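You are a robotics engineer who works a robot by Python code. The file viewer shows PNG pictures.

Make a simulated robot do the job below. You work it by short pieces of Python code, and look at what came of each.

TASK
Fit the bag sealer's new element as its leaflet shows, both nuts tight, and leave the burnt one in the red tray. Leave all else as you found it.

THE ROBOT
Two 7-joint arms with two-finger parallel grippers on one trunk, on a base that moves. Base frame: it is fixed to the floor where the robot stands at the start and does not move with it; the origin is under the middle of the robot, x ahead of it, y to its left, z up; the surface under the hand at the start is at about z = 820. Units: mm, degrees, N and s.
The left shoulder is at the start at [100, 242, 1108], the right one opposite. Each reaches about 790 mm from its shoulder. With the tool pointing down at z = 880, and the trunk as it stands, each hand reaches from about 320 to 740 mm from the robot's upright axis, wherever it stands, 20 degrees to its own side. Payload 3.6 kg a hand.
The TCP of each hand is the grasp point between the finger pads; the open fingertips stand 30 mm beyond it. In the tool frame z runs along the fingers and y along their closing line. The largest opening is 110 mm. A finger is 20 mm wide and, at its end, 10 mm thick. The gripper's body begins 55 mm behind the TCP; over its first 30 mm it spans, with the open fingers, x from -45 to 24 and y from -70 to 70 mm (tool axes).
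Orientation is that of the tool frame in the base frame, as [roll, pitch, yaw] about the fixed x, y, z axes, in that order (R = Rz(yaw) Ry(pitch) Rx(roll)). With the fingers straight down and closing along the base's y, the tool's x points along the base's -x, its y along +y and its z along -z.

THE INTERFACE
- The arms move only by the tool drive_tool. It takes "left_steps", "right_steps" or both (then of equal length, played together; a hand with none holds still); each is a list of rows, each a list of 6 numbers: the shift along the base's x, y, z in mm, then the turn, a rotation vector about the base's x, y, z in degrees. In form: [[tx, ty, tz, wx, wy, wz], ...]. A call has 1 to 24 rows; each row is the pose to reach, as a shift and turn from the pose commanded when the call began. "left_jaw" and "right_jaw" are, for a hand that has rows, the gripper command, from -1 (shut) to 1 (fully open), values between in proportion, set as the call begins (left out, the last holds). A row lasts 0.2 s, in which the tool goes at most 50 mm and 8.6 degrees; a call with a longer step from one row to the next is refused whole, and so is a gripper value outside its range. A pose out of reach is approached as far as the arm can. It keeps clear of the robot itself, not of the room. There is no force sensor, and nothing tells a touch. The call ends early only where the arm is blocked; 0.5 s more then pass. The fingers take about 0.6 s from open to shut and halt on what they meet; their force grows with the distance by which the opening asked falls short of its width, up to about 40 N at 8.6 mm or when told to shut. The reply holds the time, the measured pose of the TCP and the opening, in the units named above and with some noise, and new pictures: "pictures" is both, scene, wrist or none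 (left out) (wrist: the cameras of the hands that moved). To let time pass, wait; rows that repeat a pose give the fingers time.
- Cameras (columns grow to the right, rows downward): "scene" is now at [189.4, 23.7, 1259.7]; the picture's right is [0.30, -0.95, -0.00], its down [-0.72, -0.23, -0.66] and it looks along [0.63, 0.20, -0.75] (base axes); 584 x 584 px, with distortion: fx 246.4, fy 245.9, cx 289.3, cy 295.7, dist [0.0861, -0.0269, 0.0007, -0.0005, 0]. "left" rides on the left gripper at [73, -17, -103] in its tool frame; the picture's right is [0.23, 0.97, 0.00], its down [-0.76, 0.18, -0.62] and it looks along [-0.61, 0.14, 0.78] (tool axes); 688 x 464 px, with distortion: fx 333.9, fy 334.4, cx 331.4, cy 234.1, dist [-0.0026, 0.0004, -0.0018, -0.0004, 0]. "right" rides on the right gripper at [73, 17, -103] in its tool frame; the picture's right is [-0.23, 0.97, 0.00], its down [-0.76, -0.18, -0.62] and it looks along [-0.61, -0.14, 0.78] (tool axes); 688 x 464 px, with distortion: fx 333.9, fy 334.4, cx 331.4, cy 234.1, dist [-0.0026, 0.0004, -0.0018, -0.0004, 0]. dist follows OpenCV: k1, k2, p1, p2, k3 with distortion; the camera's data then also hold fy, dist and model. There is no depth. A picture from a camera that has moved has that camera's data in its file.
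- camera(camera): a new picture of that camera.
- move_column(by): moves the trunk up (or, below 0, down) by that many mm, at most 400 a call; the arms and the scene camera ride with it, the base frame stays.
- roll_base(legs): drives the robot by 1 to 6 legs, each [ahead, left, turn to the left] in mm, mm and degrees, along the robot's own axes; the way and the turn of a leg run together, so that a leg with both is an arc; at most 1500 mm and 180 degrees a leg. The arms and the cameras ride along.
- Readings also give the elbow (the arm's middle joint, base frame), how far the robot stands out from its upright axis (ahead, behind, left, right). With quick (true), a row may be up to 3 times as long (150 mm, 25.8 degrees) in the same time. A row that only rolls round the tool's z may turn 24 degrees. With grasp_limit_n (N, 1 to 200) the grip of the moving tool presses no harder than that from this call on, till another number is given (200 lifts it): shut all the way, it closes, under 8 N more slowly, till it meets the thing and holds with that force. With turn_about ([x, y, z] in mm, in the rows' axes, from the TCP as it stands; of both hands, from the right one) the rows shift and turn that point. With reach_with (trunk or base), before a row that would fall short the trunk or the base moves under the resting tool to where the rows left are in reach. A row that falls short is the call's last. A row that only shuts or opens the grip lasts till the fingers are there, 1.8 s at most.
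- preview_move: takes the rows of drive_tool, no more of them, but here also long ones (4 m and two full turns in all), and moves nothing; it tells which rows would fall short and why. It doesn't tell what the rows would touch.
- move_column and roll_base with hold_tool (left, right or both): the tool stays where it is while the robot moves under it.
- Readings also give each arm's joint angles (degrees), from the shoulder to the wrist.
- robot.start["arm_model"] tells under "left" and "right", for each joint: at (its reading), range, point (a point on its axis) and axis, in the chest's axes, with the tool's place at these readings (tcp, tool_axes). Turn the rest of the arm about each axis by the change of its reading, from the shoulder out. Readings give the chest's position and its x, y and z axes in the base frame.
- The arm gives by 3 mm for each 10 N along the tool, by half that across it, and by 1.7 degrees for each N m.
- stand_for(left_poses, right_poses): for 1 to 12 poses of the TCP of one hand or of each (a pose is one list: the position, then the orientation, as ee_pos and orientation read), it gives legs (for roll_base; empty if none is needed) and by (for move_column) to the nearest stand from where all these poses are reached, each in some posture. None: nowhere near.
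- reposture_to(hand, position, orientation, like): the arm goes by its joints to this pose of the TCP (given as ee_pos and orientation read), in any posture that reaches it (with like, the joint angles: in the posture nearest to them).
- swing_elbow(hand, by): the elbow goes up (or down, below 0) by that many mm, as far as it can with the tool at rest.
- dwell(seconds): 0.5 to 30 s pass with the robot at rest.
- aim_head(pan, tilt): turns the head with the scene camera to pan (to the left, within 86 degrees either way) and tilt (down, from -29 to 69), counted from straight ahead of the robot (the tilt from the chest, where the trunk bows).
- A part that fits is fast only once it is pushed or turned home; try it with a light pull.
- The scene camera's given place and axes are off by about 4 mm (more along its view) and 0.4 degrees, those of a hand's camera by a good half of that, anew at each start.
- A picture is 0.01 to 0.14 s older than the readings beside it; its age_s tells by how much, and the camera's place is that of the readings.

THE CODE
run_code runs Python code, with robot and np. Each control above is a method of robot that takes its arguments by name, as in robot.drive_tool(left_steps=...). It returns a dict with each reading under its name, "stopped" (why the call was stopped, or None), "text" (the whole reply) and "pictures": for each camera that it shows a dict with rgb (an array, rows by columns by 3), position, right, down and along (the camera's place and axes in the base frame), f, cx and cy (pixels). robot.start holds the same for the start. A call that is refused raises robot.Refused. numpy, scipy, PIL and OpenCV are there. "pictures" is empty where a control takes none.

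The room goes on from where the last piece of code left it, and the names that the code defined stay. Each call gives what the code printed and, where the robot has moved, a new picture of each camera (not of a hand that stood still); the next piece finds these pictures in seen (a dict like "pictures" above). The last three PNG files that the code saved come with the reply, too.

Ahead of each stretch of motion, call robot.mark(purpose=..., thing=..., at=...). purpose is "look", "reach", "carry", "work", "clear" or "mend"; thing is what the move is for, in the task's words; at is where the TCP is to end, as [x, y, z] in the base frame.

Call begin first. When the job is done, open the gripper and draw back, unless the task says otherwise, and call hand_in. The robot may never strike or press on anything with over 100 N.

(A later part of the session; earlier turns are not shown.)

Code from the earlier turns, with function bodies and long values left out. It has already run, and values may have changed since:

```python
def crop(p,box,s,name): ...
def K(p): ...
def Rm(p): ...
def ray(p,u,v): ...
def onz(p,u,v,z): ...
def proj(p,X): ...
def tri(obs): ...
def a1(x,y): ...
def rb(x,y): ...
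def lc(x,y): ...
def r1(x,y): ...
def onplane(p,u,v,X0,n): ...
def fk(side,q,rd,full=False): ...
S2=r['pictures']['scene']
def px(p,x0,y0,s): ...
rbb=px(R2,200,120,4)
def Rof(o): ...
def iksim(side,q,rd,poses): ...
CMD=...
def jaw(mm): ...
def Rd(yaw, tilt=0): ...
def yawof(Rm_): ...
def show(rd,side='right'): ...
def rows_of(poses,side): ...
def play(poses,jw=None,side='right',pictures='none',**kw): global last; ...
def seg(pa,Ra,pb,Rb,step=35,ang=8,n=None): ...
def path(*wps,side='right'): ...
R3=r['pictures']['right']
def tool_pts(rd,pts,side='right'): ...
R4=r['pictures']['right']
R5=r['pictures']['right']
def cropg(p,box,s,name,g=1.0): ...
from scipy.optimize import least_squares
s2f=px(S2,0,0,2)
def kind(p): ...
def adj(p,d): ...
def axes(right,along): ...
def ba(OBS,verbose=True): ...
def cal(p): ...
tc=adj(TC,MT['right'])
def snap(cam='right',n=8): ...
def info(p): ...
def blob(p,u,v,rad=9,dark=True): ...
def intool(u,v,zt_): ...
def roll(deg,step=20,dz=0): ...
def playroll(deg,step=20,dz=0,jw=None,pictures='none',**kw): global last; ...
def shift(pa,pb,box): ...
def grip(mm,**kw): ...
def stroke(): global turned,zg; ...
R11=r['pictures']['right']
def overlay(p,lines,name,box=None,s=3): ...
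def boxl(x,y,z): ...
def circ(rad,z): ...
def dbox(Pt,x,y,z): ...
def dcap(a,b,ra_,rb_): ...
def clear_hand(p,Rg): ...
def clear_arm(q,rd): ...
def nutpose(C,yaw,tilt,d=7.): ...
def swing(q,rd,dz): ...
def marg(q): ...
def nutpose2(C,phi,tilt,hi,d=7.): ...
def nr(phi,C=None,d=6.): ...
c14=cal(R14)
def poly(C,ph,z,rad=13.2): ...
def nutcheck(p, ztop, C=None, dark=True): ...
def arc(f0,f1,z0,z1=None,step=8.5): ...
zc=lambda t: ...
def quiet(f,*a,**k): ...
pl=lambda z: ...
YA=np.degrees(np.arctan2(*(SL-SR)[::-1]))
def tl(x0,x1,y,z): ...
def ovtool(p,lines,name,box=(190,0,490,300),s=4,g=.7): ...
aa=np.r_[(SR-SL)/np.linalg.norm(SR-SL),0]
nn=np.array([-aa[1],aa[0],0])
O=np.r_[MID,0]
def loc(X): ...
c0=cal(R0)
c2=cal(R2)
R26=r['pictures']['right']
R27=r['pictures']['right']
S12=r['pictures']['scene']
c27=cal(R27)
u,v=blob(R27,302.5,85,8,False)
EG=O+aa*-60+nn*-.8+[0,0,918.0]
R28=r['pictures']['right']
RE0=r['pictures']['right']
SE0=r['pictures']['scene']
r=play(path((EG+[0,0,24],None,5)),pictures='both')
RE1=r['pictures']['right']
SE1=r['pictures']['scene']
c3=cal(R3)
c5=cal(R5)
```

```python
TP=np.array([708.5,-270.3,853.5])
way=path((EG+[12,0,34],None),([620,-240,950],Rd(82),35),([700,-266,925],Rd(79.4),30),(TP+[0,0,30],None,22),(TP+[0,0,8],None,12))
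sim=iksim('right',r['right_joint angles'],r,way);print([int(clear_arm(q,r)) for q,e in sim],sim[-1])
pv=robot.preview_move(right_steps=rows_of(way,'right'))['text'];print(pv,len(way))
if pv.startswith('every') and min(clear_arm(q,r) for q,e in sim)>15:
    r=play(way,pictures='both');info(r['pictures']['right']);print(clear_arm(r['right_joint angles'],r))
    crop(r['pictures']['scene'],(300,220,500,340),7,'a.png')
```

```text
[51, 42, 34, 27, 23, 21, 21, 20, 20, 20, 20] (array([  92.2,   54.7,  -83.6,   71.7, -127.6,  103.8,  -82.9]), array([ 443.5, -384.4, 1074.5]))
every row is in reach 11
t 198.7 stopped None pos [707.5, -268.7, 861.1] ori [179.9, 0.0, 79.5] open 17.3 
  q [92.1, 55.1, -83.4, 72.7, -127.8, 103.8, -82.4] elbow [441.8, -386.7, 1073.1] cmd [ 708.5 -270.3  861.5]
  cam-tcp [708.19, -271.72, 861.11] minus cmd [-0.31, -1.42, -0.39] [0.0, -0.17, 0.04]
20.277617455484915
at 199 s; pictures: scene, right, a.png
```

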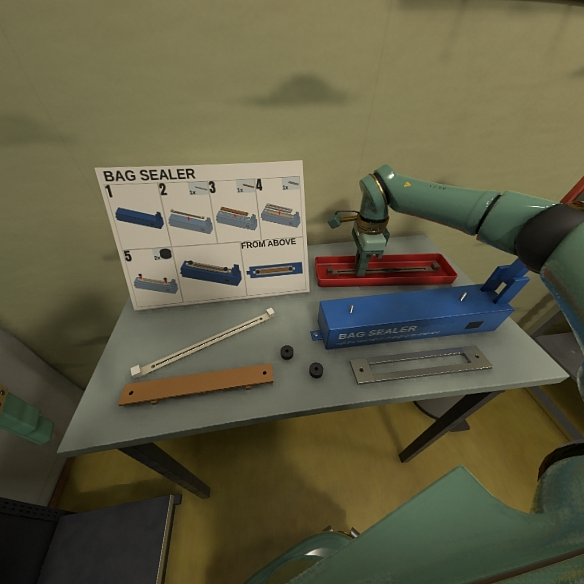

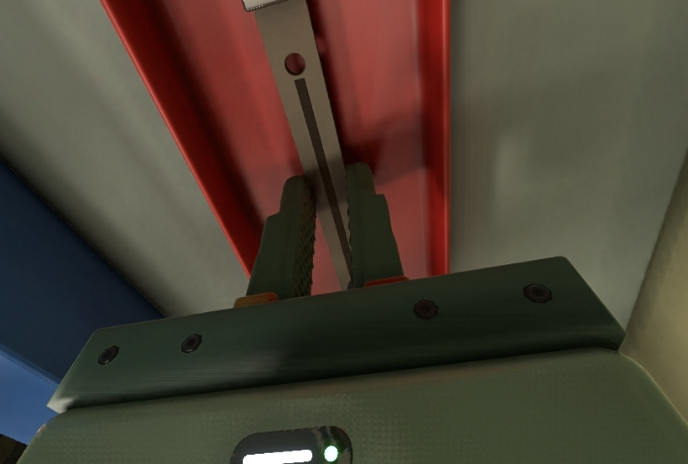

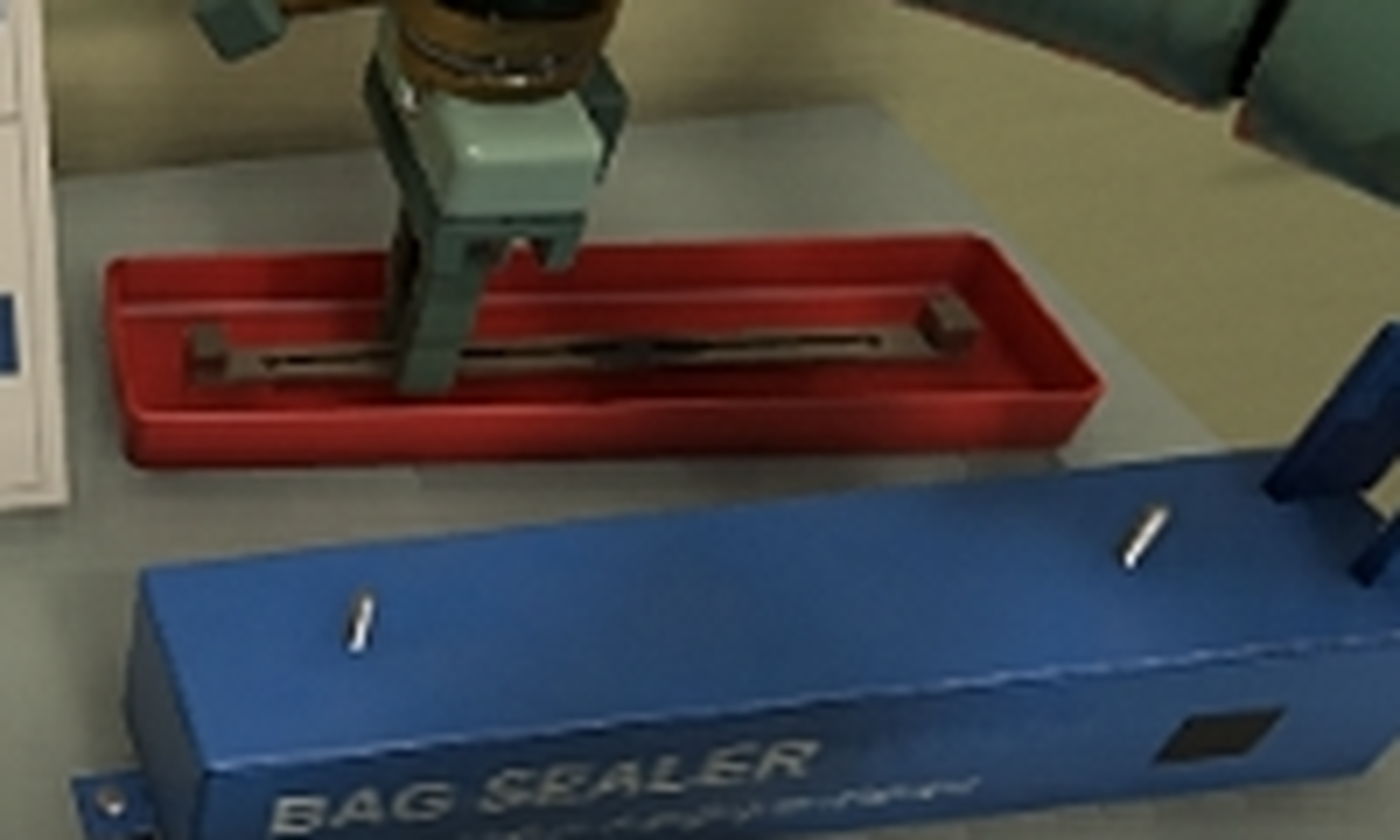

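```python
r=play(path((TP+[0,0,-.3],None,4.5)),pictures='wrist');info(r['pictures']['right'])
robot.mark(purpose="clear",thing="burnt element",at=[690,-268,930])
r=grip(36)
c26=cal(R26);c11=cal(R11)
print(onz(c26,*blob(R26,519.5,197,8),823),onz(c11,*blob(R11,589,78,14),823),onz(cal(R4),*blob(R4,60.5,23,10),823),onz(c2,*rbb(1263,124)[1:],823),onz(c2,*rbb(470,350)[1:],823),onz(c0,*rb(1261,486)[1:],823))
HL=np.array([539.6,231.8]);HR=np.array([610.3,12.6]);eu=(HL-HR)/np.linalg.norm(HL-HR);YE=np.degrees(np.arctan2(eu[1],eu[0]));NG=HL-eu*55.4
way=path((TP+[0,0,45],None,23),([680,-262,945],None,30))
way2=seg([680,-262,945],Rd(79.4),[585,-200,962],Rd(84),38)+seg([585,-200,962],Rd(84),[552,20,950],Rd(98),42)+seg([552,20,950],Rd(98),np.r_[NG,890],Rd(YE),36)
sim=iksim('right',r['right_joint angles'],r,way+way2);print([int(clear_arm(q,r)) for q,e in sim],sim[-1],YE,NG)
print(robot.preview_move(right_steps=rows_of(way+way2,'right'))['text'],len(way+way2))
```

```text
t 199.4 stopped None pos [705.6, -270.3, 854.2] ori [-180.0, 0.0, 79.4] open 17.3 
  q [91.1, 54.9, -83.3, 72.3, -127.6, 102.8, -82.0] elbow [442.2, -384.1, 1067.7] cmd [ 708.5 -270.3  853.2]
  cam-tcp [706.47, -269.41, 853.62] minus cmd [-2.03, 0.89, 0.42] [0.03, -0.08, -0.08]
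t 200.0 stopped None pos [704.9, -270.2, 853.0] ori [-180.0, 0.0, 79.4] open 36.1 
  q [91.1, 55.0, -83.3, 72.4, -127.6, 102.8, -82.0] elbow [439.4, -388.2, 1072.2] cmd [ 708.5 -270.3  853.2]
[607.7  17.1 823. ] [610.3  13.  823. ] [609.4  14.4 823. ] [539.6 231.3 823. ] [609.1  13.  823. ] [539.5 231.4 823. ]
[21, 21, 21, 22, 23, 27, 31, 34, 23, 23, 36, 59, 89, 121, 150, 180, 209, 237, 264] (array([  96.2,    0.4,  -86.3,   71.8, -133.7,  111.5,  -60.9]), array([ 494. , -103.5, 1076.5])) 107.87640543673537 [556.6 179.1]
every row is in reach 19
at 200 s; pictures: scene, right
```

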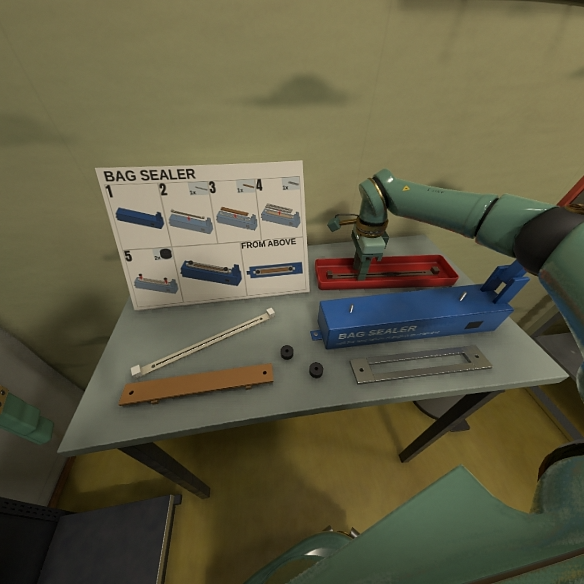

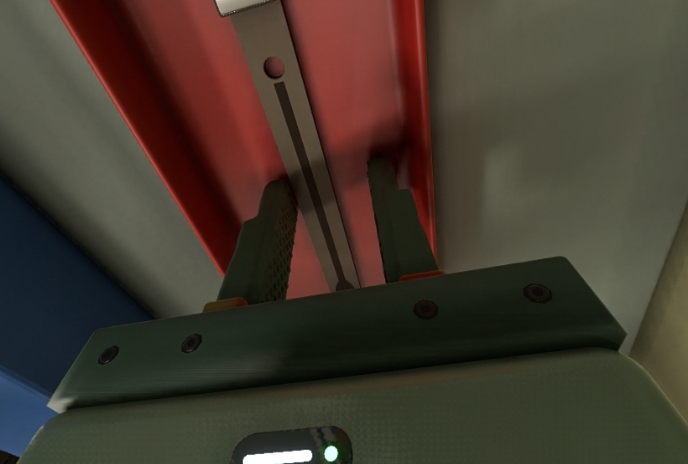

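```python
r=play(path((TP+[-2,0,10],None),(TP+[-2,0,45],None,20),([680,-262,945],None,30)),pictures='both');S13=r['pictures']['scene'];R29=r['pictures']['right']
robot.mark(purpose="reach",thing="new element",at=[NG[0],NG[1],850])
r=play(path(([585,-200,962],Rd(84),38),([552,20,950],Rd(98),42),(np.r_[NG,885],Rd(YE),36)),pictures='both');R30=r['pictures']['right'];info(R30)
zz=885-823
ovtool(R30,[(tl(70,-100,y,zz),(255,0,0)) for y in (-9,9)]+[(circ(3.8,zz)+[55.4,0,0],(255,0,0))],'a.png')
crop(S13,(300,220,500,340),6,'b.png')
```

```text
t 201.5 stopped None pos [676.7, -260.8, 944.9] ori [179.8, 0.0, 79.5] open 36.1 
  q [102.8, 60.1, -85.0, 84.1, -129.6, 116.4, -82.2] elbow [425.8, -407.7, 1108.6] cmd [ 680. -262.  945.]
t 205.1 stopped None pos [553.9, 180.5, 884.2] ori [179.9, 0.2, 107.7] open 36.1 
  q [96.1, 0.3, -86.6, 72.1, -133.8, 111.3, -60.2] elbow [495.6, -104.3, 1074.6] cmd [556.6 179.1 885. ]
  cam-tcp [555.0, 178.54, 883.54] minus cmd [-1.61, -0.53, -1.46] [-0.18, -0.02, -0.18]
at 205 s; pictures: scene, right, a.png, b.png
```

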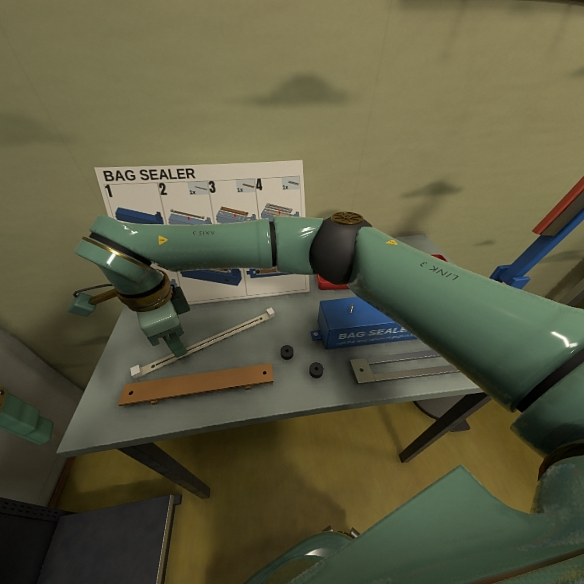

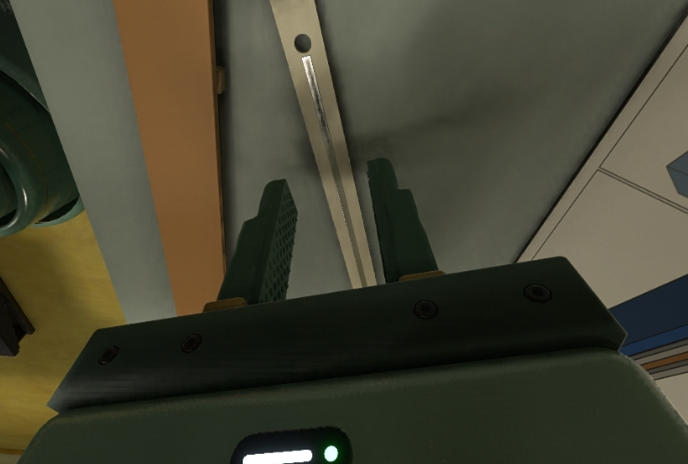

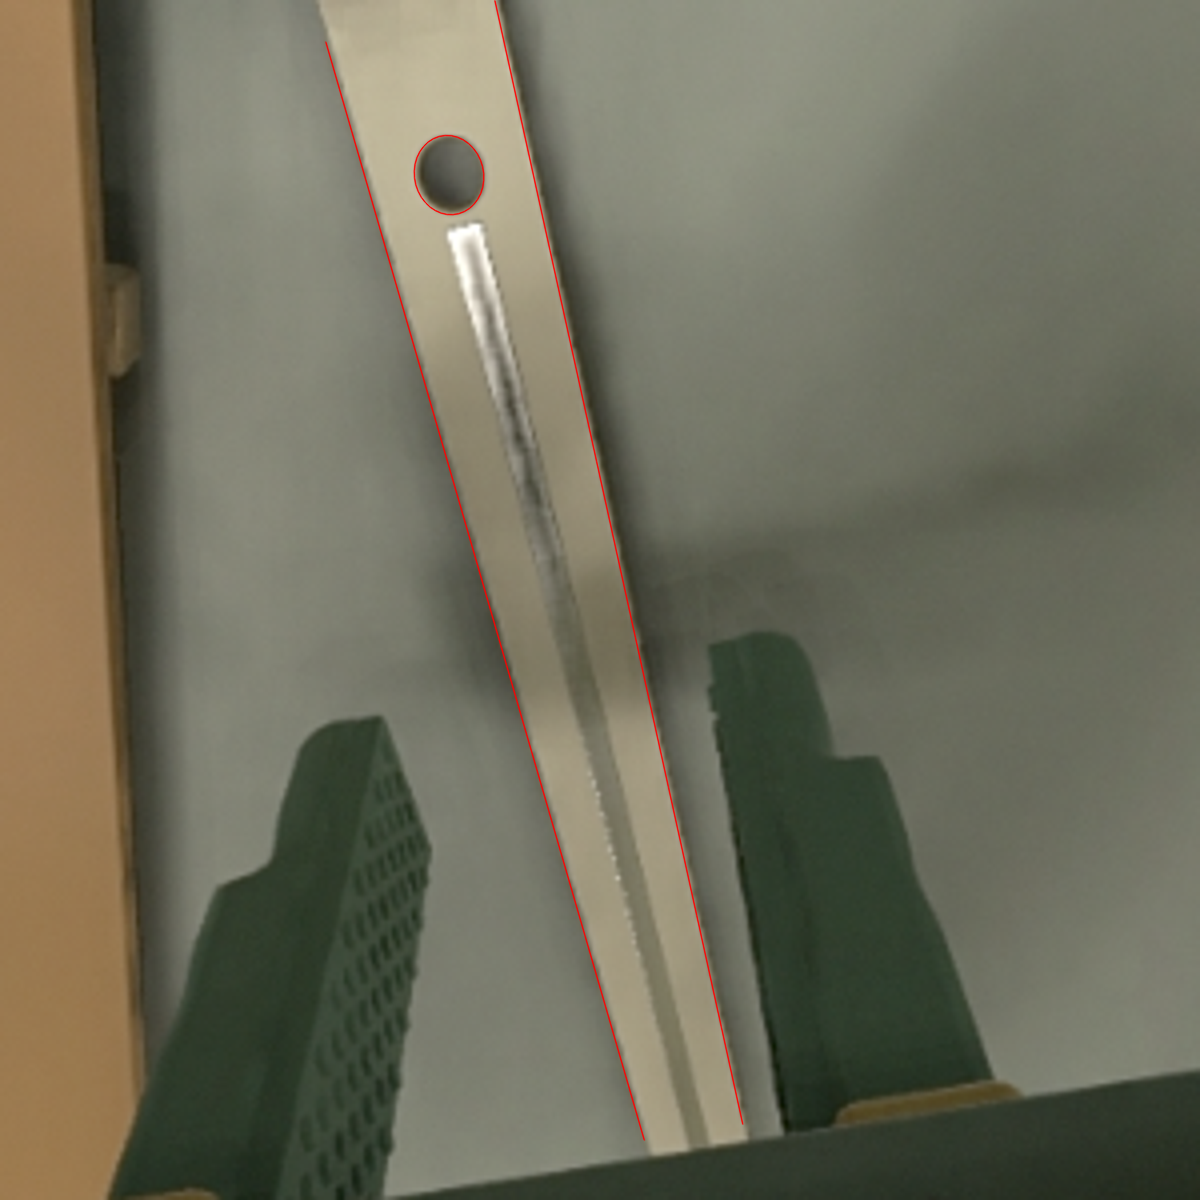

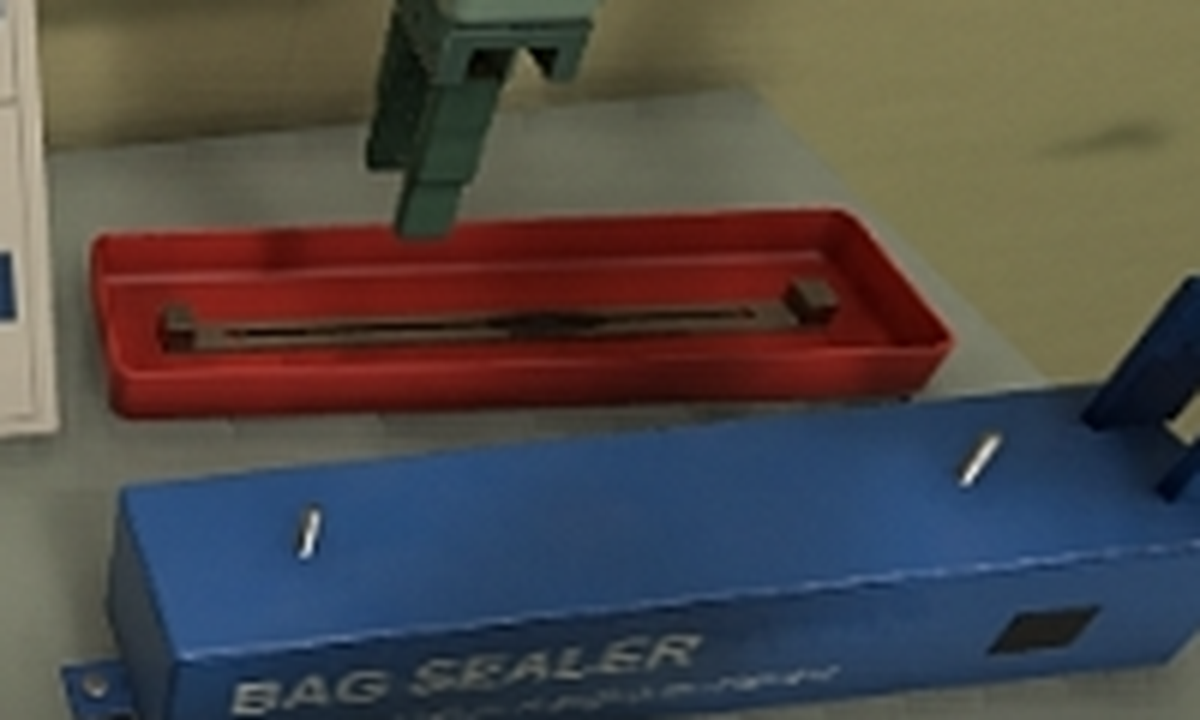

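```python
r=play(path((np.r_[NG,860],None,14),(np.r_[NG,849.8],None,5)),pictures='wrist');info(r['pictures']['right'])
robot.mark(purpose="carry",thing="new element",at=list(map(float,EG)))
r=grip(0,pictures='wrist',grasp_limit_n=25);RN0=r['pictures']['right'];info(RN0)
r=play(path((np.r_[NG,862],None,6),(np.r_[NG+[0,-8],900],None,20)),pictures='both');RN1=r['pictures']['right'];SN1=r['pictures']['scene'];info(RN1)
ovtool(RN1,[(tl(70,-60,y,27),(255,0,0)) for y in (-9,9)]+[(circ(3.8,27)+[55.4,0,0],(255,0,0))],'a.png')
crop(SN1,(90,260,330,420),5,'b.png')
```

```text
t 206.3 stopped None pos [555.3, 179.0, 850.4] ori [179.8, 0.2, 107.7] open 35.9 
  q [92.5, 0.0, -88.0, 70.7, -134.9, 107.6, -59.3] elbow [489.7, -102.9, 1057.7] cmd [556.6 179.1 849.8]
  cam-tcp [557.17, 179.81, 850.6] minus cmd [0.56, 0.73, 0.8] [-0.14, -0.09, -0.22]
t 207.5 stopped None pos [555.0, 179.0, 850.3] ori [179.9, 0.2, 107.7] open 17.0 
  q [92.5, 0.0, -88.0, 70.7, -134.8, 107.6, -59.2] elbow [489.7, -102.9, 1057.7] cmd [556.6 179.1 849.8]
  cam-tcp [557.25, 179.53, 850.61] minus cmd [0.65, 0.45, 0.81] [-0.08, -0.08, -0.21]
t 208.9 stopped None pos [556.3, 172.3, 901.7] ori [-180.0, 0.1, 107.7] open 17.0 
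  q [97.5, 1.8, -85.4, 74.0, -133.7, 113.6, -61.0] elbow [494.8, -111.8, 1078.5] cmd [556.6 171.1 900. ]
  cam-tcp [556.1, 172.54, 901.24] minus cmd [-0.51, 1.46, 1.24] [0.04, 0.02, -0.27]
at 209 s; pictures: scene, right, a.png, b.png
```

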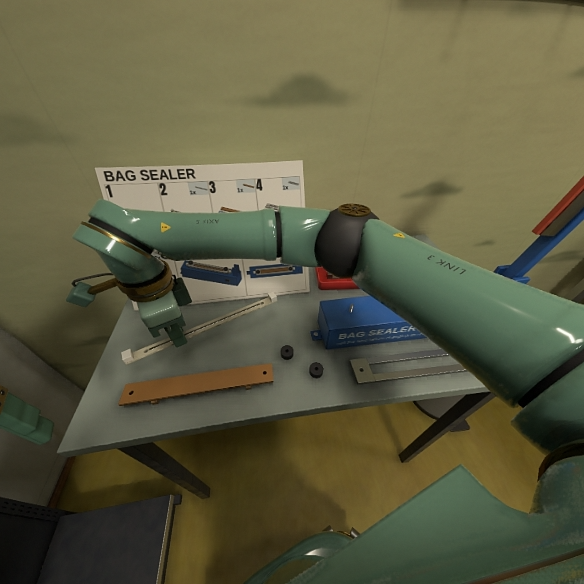

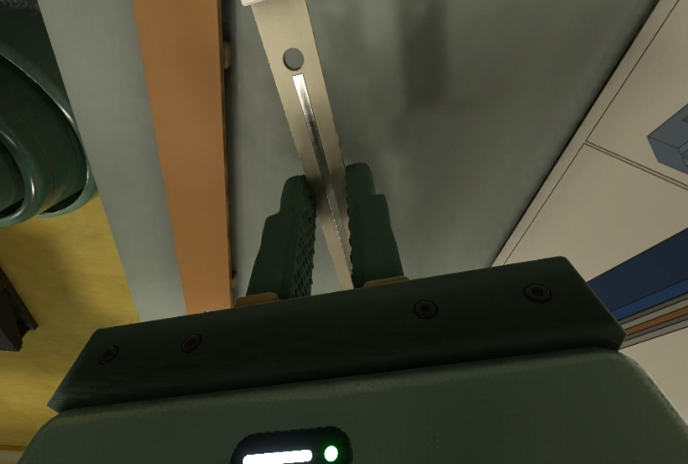

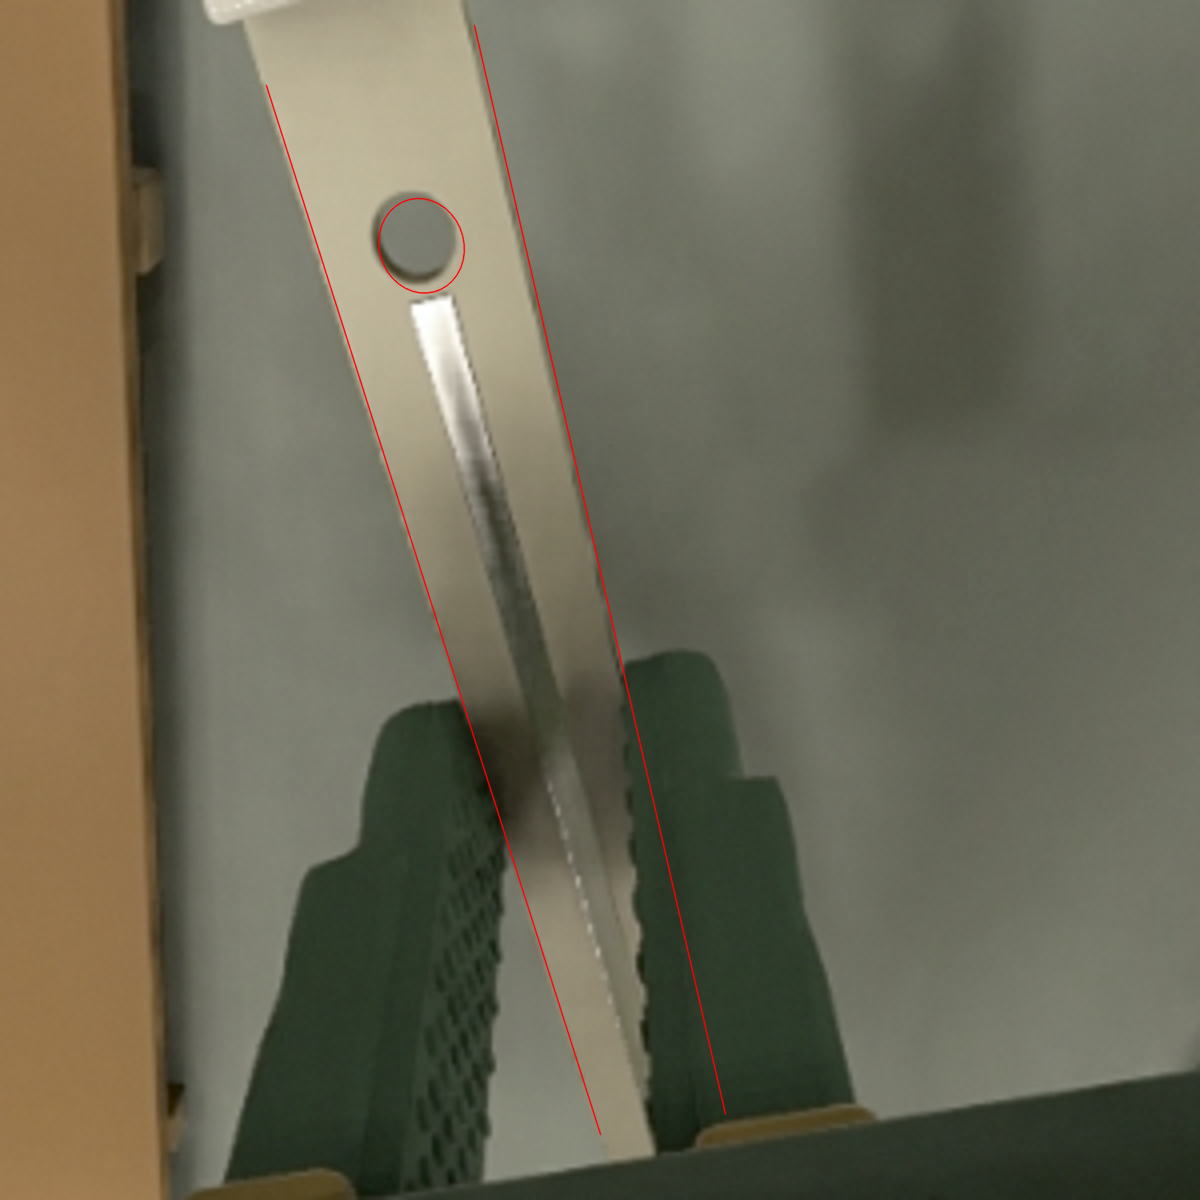

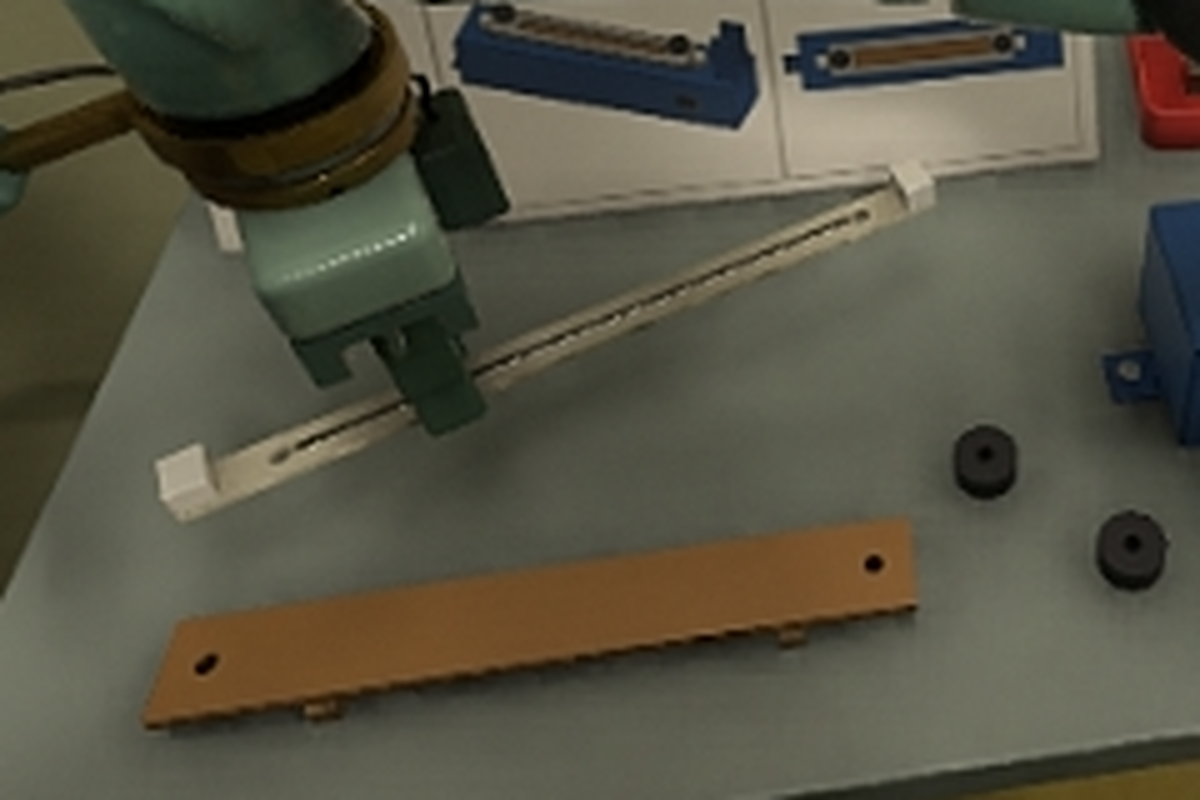

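```python
from scipy.ndimage import map_coordinates,gaussian_filter1d
def edge(p,y0,z,xs,w=3.,sign=0,ch=None):
    # straight edge near tool y=y0 in tool plane z; returns y at x=0, slope in degrees, rms
    img=p['rgb'].astype(float);ys=np.arange(-w,w+.01,.1);out=[]
    for x in xs:
        uv=proj(tc,np.c_[x+0*ys,y0+ys,z+0*ys])
        if uv[:,1].min()<1 or uv[:,0].min()<1: continue
        pr=np.stack([map_coordinates(img[...,c],[uv[:,1],uv[:,0]],order=1) for c in range(3)],1)
        if ch is None: g=np.linalg.norm(gaussian_filter1d(pr,3,axis=0,order=1,mode='nearest'),axis=1)
        else: g=gaussian_filter1d(pr@np.array(ch,float),3,order=1,mode='nearest')*sign
        out.append((x,y0+ys[g.argmax()]))
    out=np.array(out);m=np.ones(len(out),bool)
    for it in range(4):
        c=np.polyfit(out[m,0],out[m,1],1);e=out[:,1]-np.polyval(c,out[:,0]);m=abs(e)<max(.15,2*e[m].std())
    return round(float(c[1]),2),round(float(np.degrees(np.arctan(c[0]))),2),round(float(e[m].std()),2),int(m.sum())
def rim(p,u,v,z,rad,w=1.2):
    # circle of about this radius in tool plane z, strongest edge
    img=p['rgb'].astype(float);C=onz(tc,u,v,z)[:2]
    for it in range(3):
        pts=[];rs=np.arange(rad-w,rad+w,.05)
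        for t in np.radians(np.arange(0,360,10)):
            d=np.array([np.cos(t),np.sin(t)]);uv=proj(tc,np.c_[C+rs[:,None]*d,z+0*rs])
            pr=np.stack([map_coordinates(img[...,c],[uv[:,1],uv[:,0]],order=1) for c in range(3)],1)
            g=np.linalg.norm(gaussian_filter1d(pr,3,axis=0,order=1,mode='nearest'),axis=1);pts.append(C+rs[g.argmax()]*d)
        pts=np.array(pts);s=least_squares(lambda x:np.linalg.norm(pts-x[:2],axis=1)-x[2],np.r_[C,rad],loss='cauchy',f_scale=.15);C=s.x[:2]
    return s.x.round(2).tolist()
BL=[-1,0,1]
def sealer(p,ztcp,xf=np.arange(15,66,2.),xb=np.arange(-60,70,3.)):
    z=ztcp-887.5;return 'front',edge(p,-40,z,xf,4,1,BL),'back',edge(p,40,z,xb,4,-1,BL)
for n,p,z in (('RE0',RE0,920.2),('RE1',RE1,943),('R28',R28,920.2),('R27',R27,950)):
    print(n,sealer(p,z))
for n,p in (('RE0',RE0),('RE1',RE1),('RN1',RN1)): print(n,edge(p,-9,27,np.arange(12,70,2.),2),edge(p,9,27,np.arange(14,70,2.),2,-1,[1,1,0]))
print('holes',rim(RE1,295,63.5,27,3.6),rim(RN1,293.5,59,27,3.6))
print('tip seated',onz(tc,*blob(RE0,291,76,11,False),920.2-908.5))
EN=EG+aa*1.4
way=path((np.r_[NG+[-6,-45],945],Rd(103),25),([540,40,960],Rd(95),40),([EN[0]+2,EN[1]+25,954],Rd(YA),42),([EN[0],EN[1],944],None,14))
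print(robot.preview_move(right_steps=rows_of(way,'right'))['text'],len(way))
r=play(way,pictures='both');RN2=r['pictures']['right'];SN2=r['pictures']['scene'];info(RN2)
print(sealer(RN2,944),edge(RN2,-9,27,np.arange(12,70,2.),2),edge(RN2,9,27,np.arange(14,70,2.),2,-1,[1,1,0]))
cropg(RN2,(265,35,325,95),14,'a.png',.8);cropg(RE1,(265,35,325,95),14,'b.png',.8);crop(SN2,(325,265,495,345),8,'c.png')
```

```text
RE0 ('front', (-38.37, 0.16, 0.03, 26), 'back', (39.12, 0.25, 0.06, 40))
RE1 ('front', (-37.61, 0.16, 0.04, 26), 'back', (39.86, 0.27, 0.06, 38))
R28 ('front', (-39.19, 0.24, 0.03, 26), 'back', (38.85, -0.78, 0.42, 32))
R27 ('front', (-40.39, 0.17, 0.04, 26), 'back', (38.74, -2.66, 1.51, 41))
RE0 (-9.22, 0.09, 0.05, 29) (8.5, -0.03, 0.05, 28)
RE1 (-9.22, 0.12, 0.05, 29) (8.47, 0.1, 0.07, 27)
RN1 (-9.18, -0.07, 0.06, 24) (8.43, -0.03, 0.05, 22)
holes [54.48, 0.08, 3.44] [56.14, -0.43, 3.71]
tip seated [54.3  0.3 11.7]
every row is in reach 14
t 212.2 stopped None pos [527.3, -219.4, 944.2] ori [179.9, 0.1, 85.3] open 17.0 
  q [96.6, 74.7, -77.9, 124.5, -128.0, 118.2, -63.3] elbow [363.5, -462.3, 1105.7] cmd [ 526.6 -219.9  944. ]
  cam-tcp [527.86, -220.31, 944.25] minus cmd [1.26, -0.44, 0.25] [-0.11, -0.21, -0.11]
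('front', (-39.6, -0.09, 0.04, 26), 'back', (37.86, 0.03, 0.06, 40)) (-9.27, 0.03, 0.05, 29) (8.64, -0.13, 0.06, 26)
at 212 s; pictures: scene, right, a.png, b.png, c.png
```

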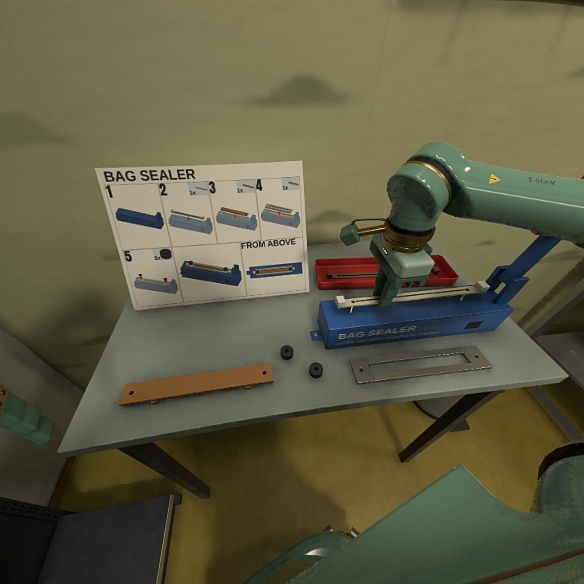

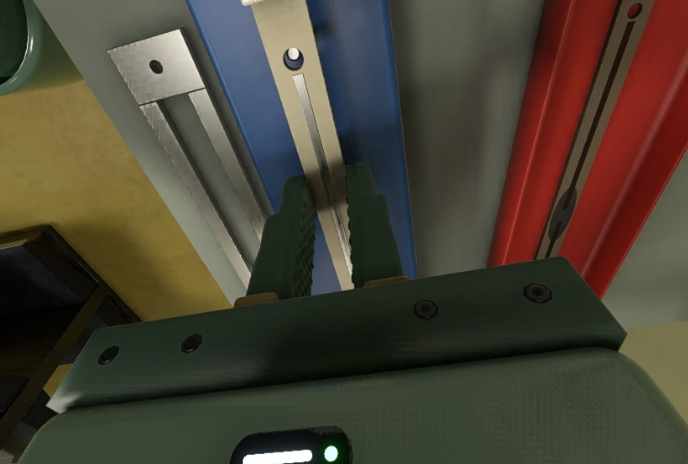

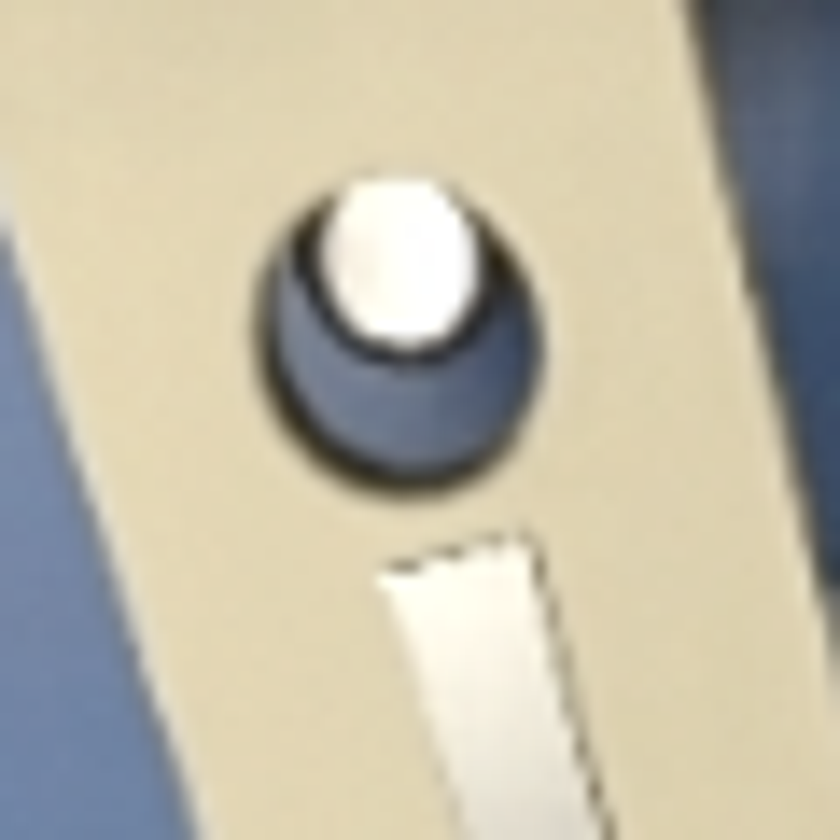

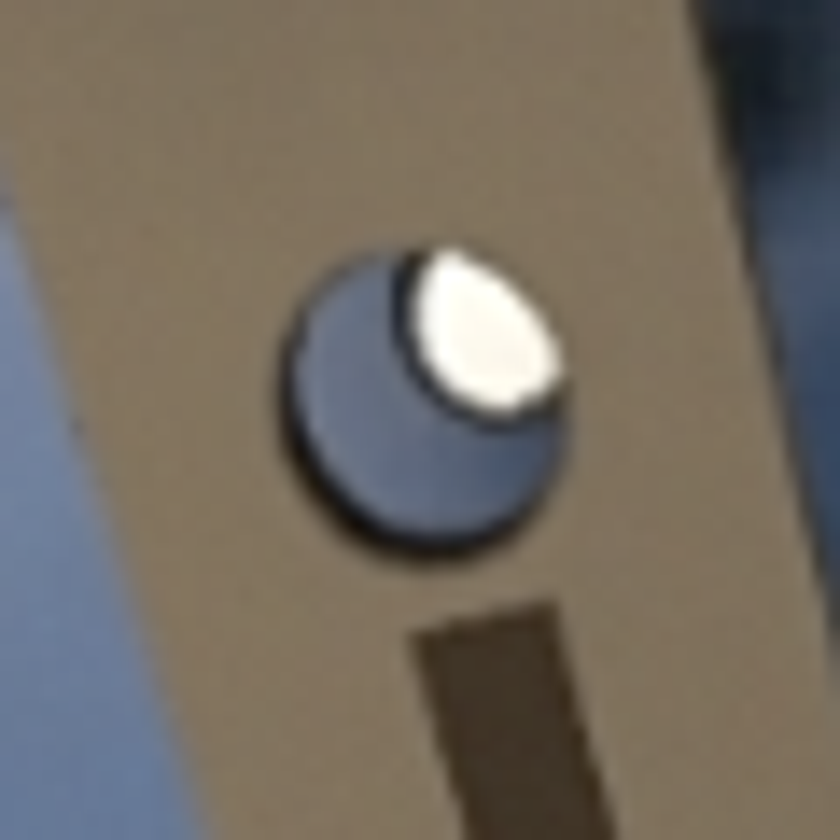

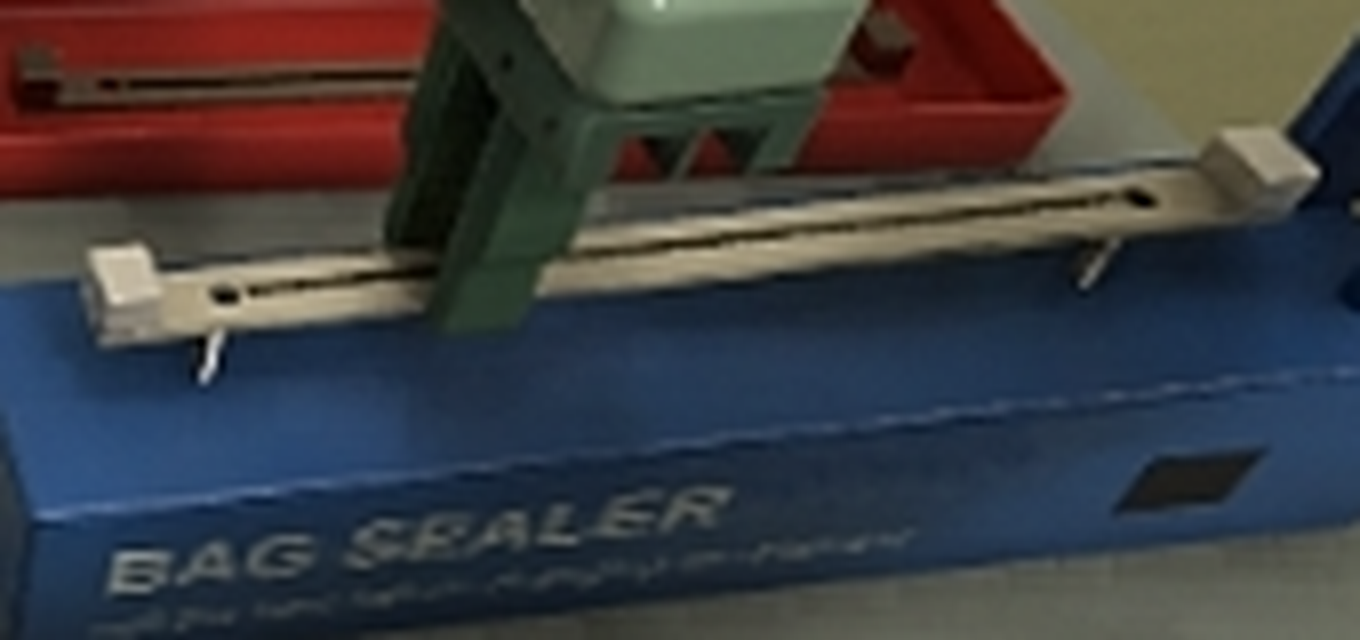

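```python
T=onz(tc,293.07,53.07,35.7);print(T)
dx,dy=T[0]-56.14,-0.7
Rg=CMD['right'][1];EN2=np.r_[CMD['right'][0][:2],0]+Rg[:,0]*dx+Rg[:,1]*dy;print(dx,EN2)
r=play(path((EN2+[0,0,940.5],None),(EN2+[0,0,933],None,2.5)),pictures='both');RN3=r['pictures']['right'];SN3=r['pictures']['scene'];info(RN3)
print(sealer(RN3,933),edge(RN3,-9,27,np.arange(12,70,2.),2),edge(RN3,9,27,np.arange(14,70,2.),2,-1,[1,1,0]))
cropg(RN3,(265,35,325,95),10,'a.png',.8);crop(SN3,(325,265,495,345),8,'c.png')
```

```text
[56.6 -1.1 35.7]
0.49241091355318645 [ 525.9 -219.3   -0. ]
t 213.3 stopped None pos [526.1, -219.1, 932.7] ori [179.8, 0.1, 85.3] open 17.0 
  q [94.8, 74.9, -78.3, 125.1, -128.4, 116.1, -61.9] elbow [366.3, -460.9, 1099.2] cmd [ 525.9 -219.3  933. ]
  cam-tcp [525.5, -219.54, 932.03] minus cmd [-0.44, -0.21, -0.97] [-0.13, -0.31, -0.14]
('front', (-38.4, -0.08, 0.05, 26), 'back', (39.1, 0.1, 0.07, 41)) (-9.21, -0.01, 0.05, 29) (8.63, -0.02, 0.06, 28)
at 213 s; pictures: scene, right, a.png, c.png
```

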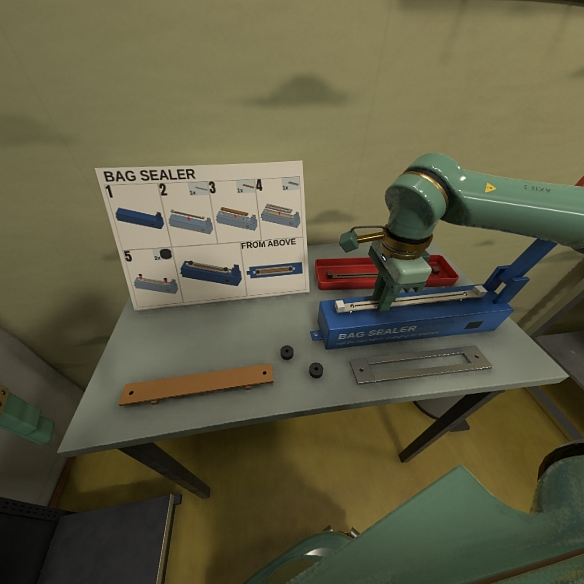

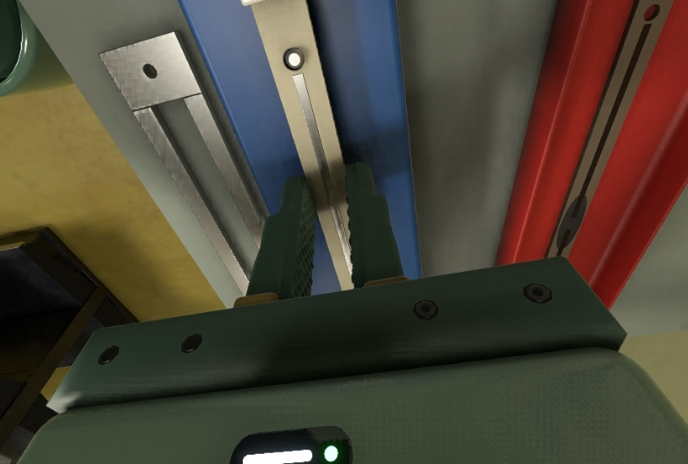

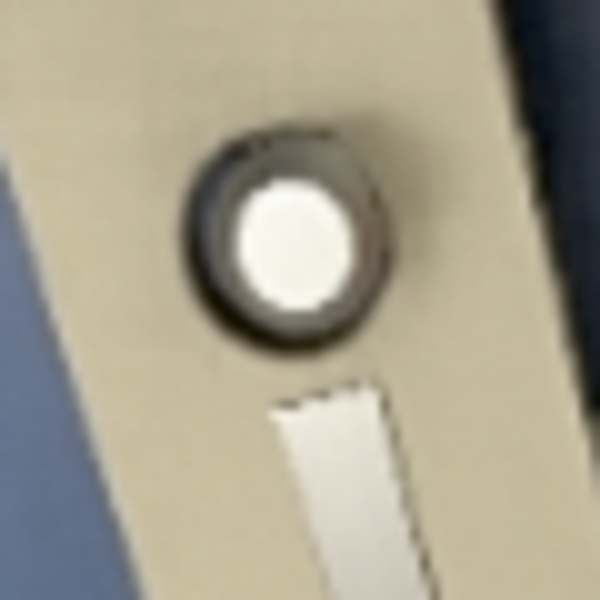

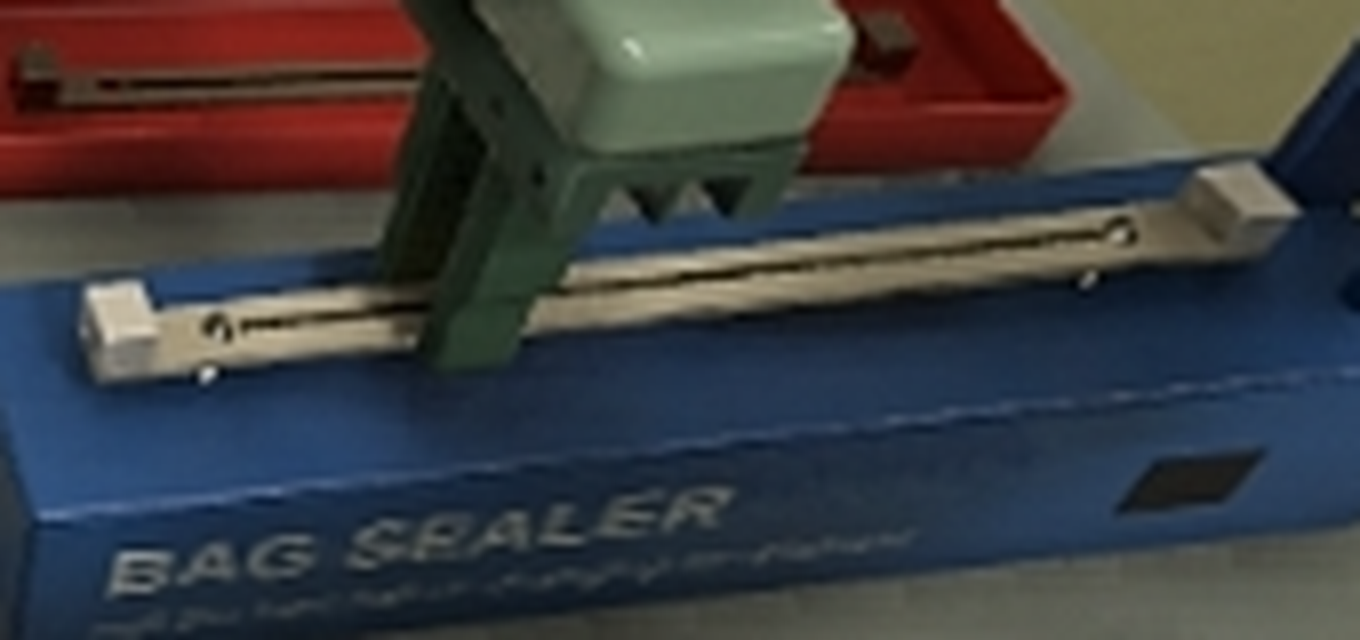

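```python
EN3=EN2+Rg[:,1]*.3
r=play(path((EN3+[0,0,920],None,3.5)),pictures='wrist');info(r['pictures']['right'])
robot.mark(purpose="clear",thing="new element",at=[526,-200,960])
r=grip(36)
r=play(path((EN3+[0,0,945],None,13),(EN3+[0,25,962],None)),pictures='both');RN4=r['pictures']['right'];SN4=r['pictures']['scene']
crop(SN4,(325,265,495,345),8,'c.png')
cs=cal(SN1);sn=px(SN1,90,260,5)
for z in (831,834): print(z,onz(cs,*sn(206,664)[1:],z),onz(cs,*sn(874,564)[1:],z),onz(c26,*blob(R26,339,240,8),z))
print(tri([(c26,*blob(R26,339,240,8)),(cs,*sn(874,564)[1:])]))
print(onz(cal(RN1),226,55,830),onz(cal(R30),223,80,830))
```

```text
t 214.4 stopped None pos [524.6, -219.6, 920.1] ori [179.8, 0.1, 85.4] open 17.0 
  q [92.9, 75.1, -78.8, 125.1, -128.8, 113.6, -60.8] elbow [362.9, -460.6, 1096.9] cmd [ 526.2 -219.4  920. ]
  cam-tcp [526.81, -220.8, 919.14] minus cmd [0.57, -1.44, -0.86] [-0.19, -0.25, -0.05]
t 215.0 stopped None pos [523.8, -219.2, 920.5] ori [179.9, 0.0, 85.4] open 36.1 
  q [92.9, 75.1, -78.7, 125.4, -128.7, 113.7, -60.6] elbow [362.9, -460.6, 1096.9] cmd [ 526.2 -219.4  920. ]
t 216.1 stopped None pos [527.6, -192.5, 962.1] ori [179.8, 0.2, 85.3] open 36.0 
  q [98.6, 69.7, -76.7, 124.3, -128.5, 122.5, -60.8] elbow [385.5, -443.9, 1107.3] cmd [ 526.2 -194.4  962. ]
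831 [489.  255.5 831. ] [469.5  24.7 831. ] [467.1  22.9 831. ]
834 [487.2 253.9 834. ] [467.9  24.7 834. ] [467.8  25.3 834. ]
(array([467.9,  24.9, 833.7]), [array([0.2, 0.1]), array([-0.1,  0.1])])
[503.3 216.6 830. ] [504.5 215.9 830. ]
at 216 s; pictures: scene, right, c.png
```

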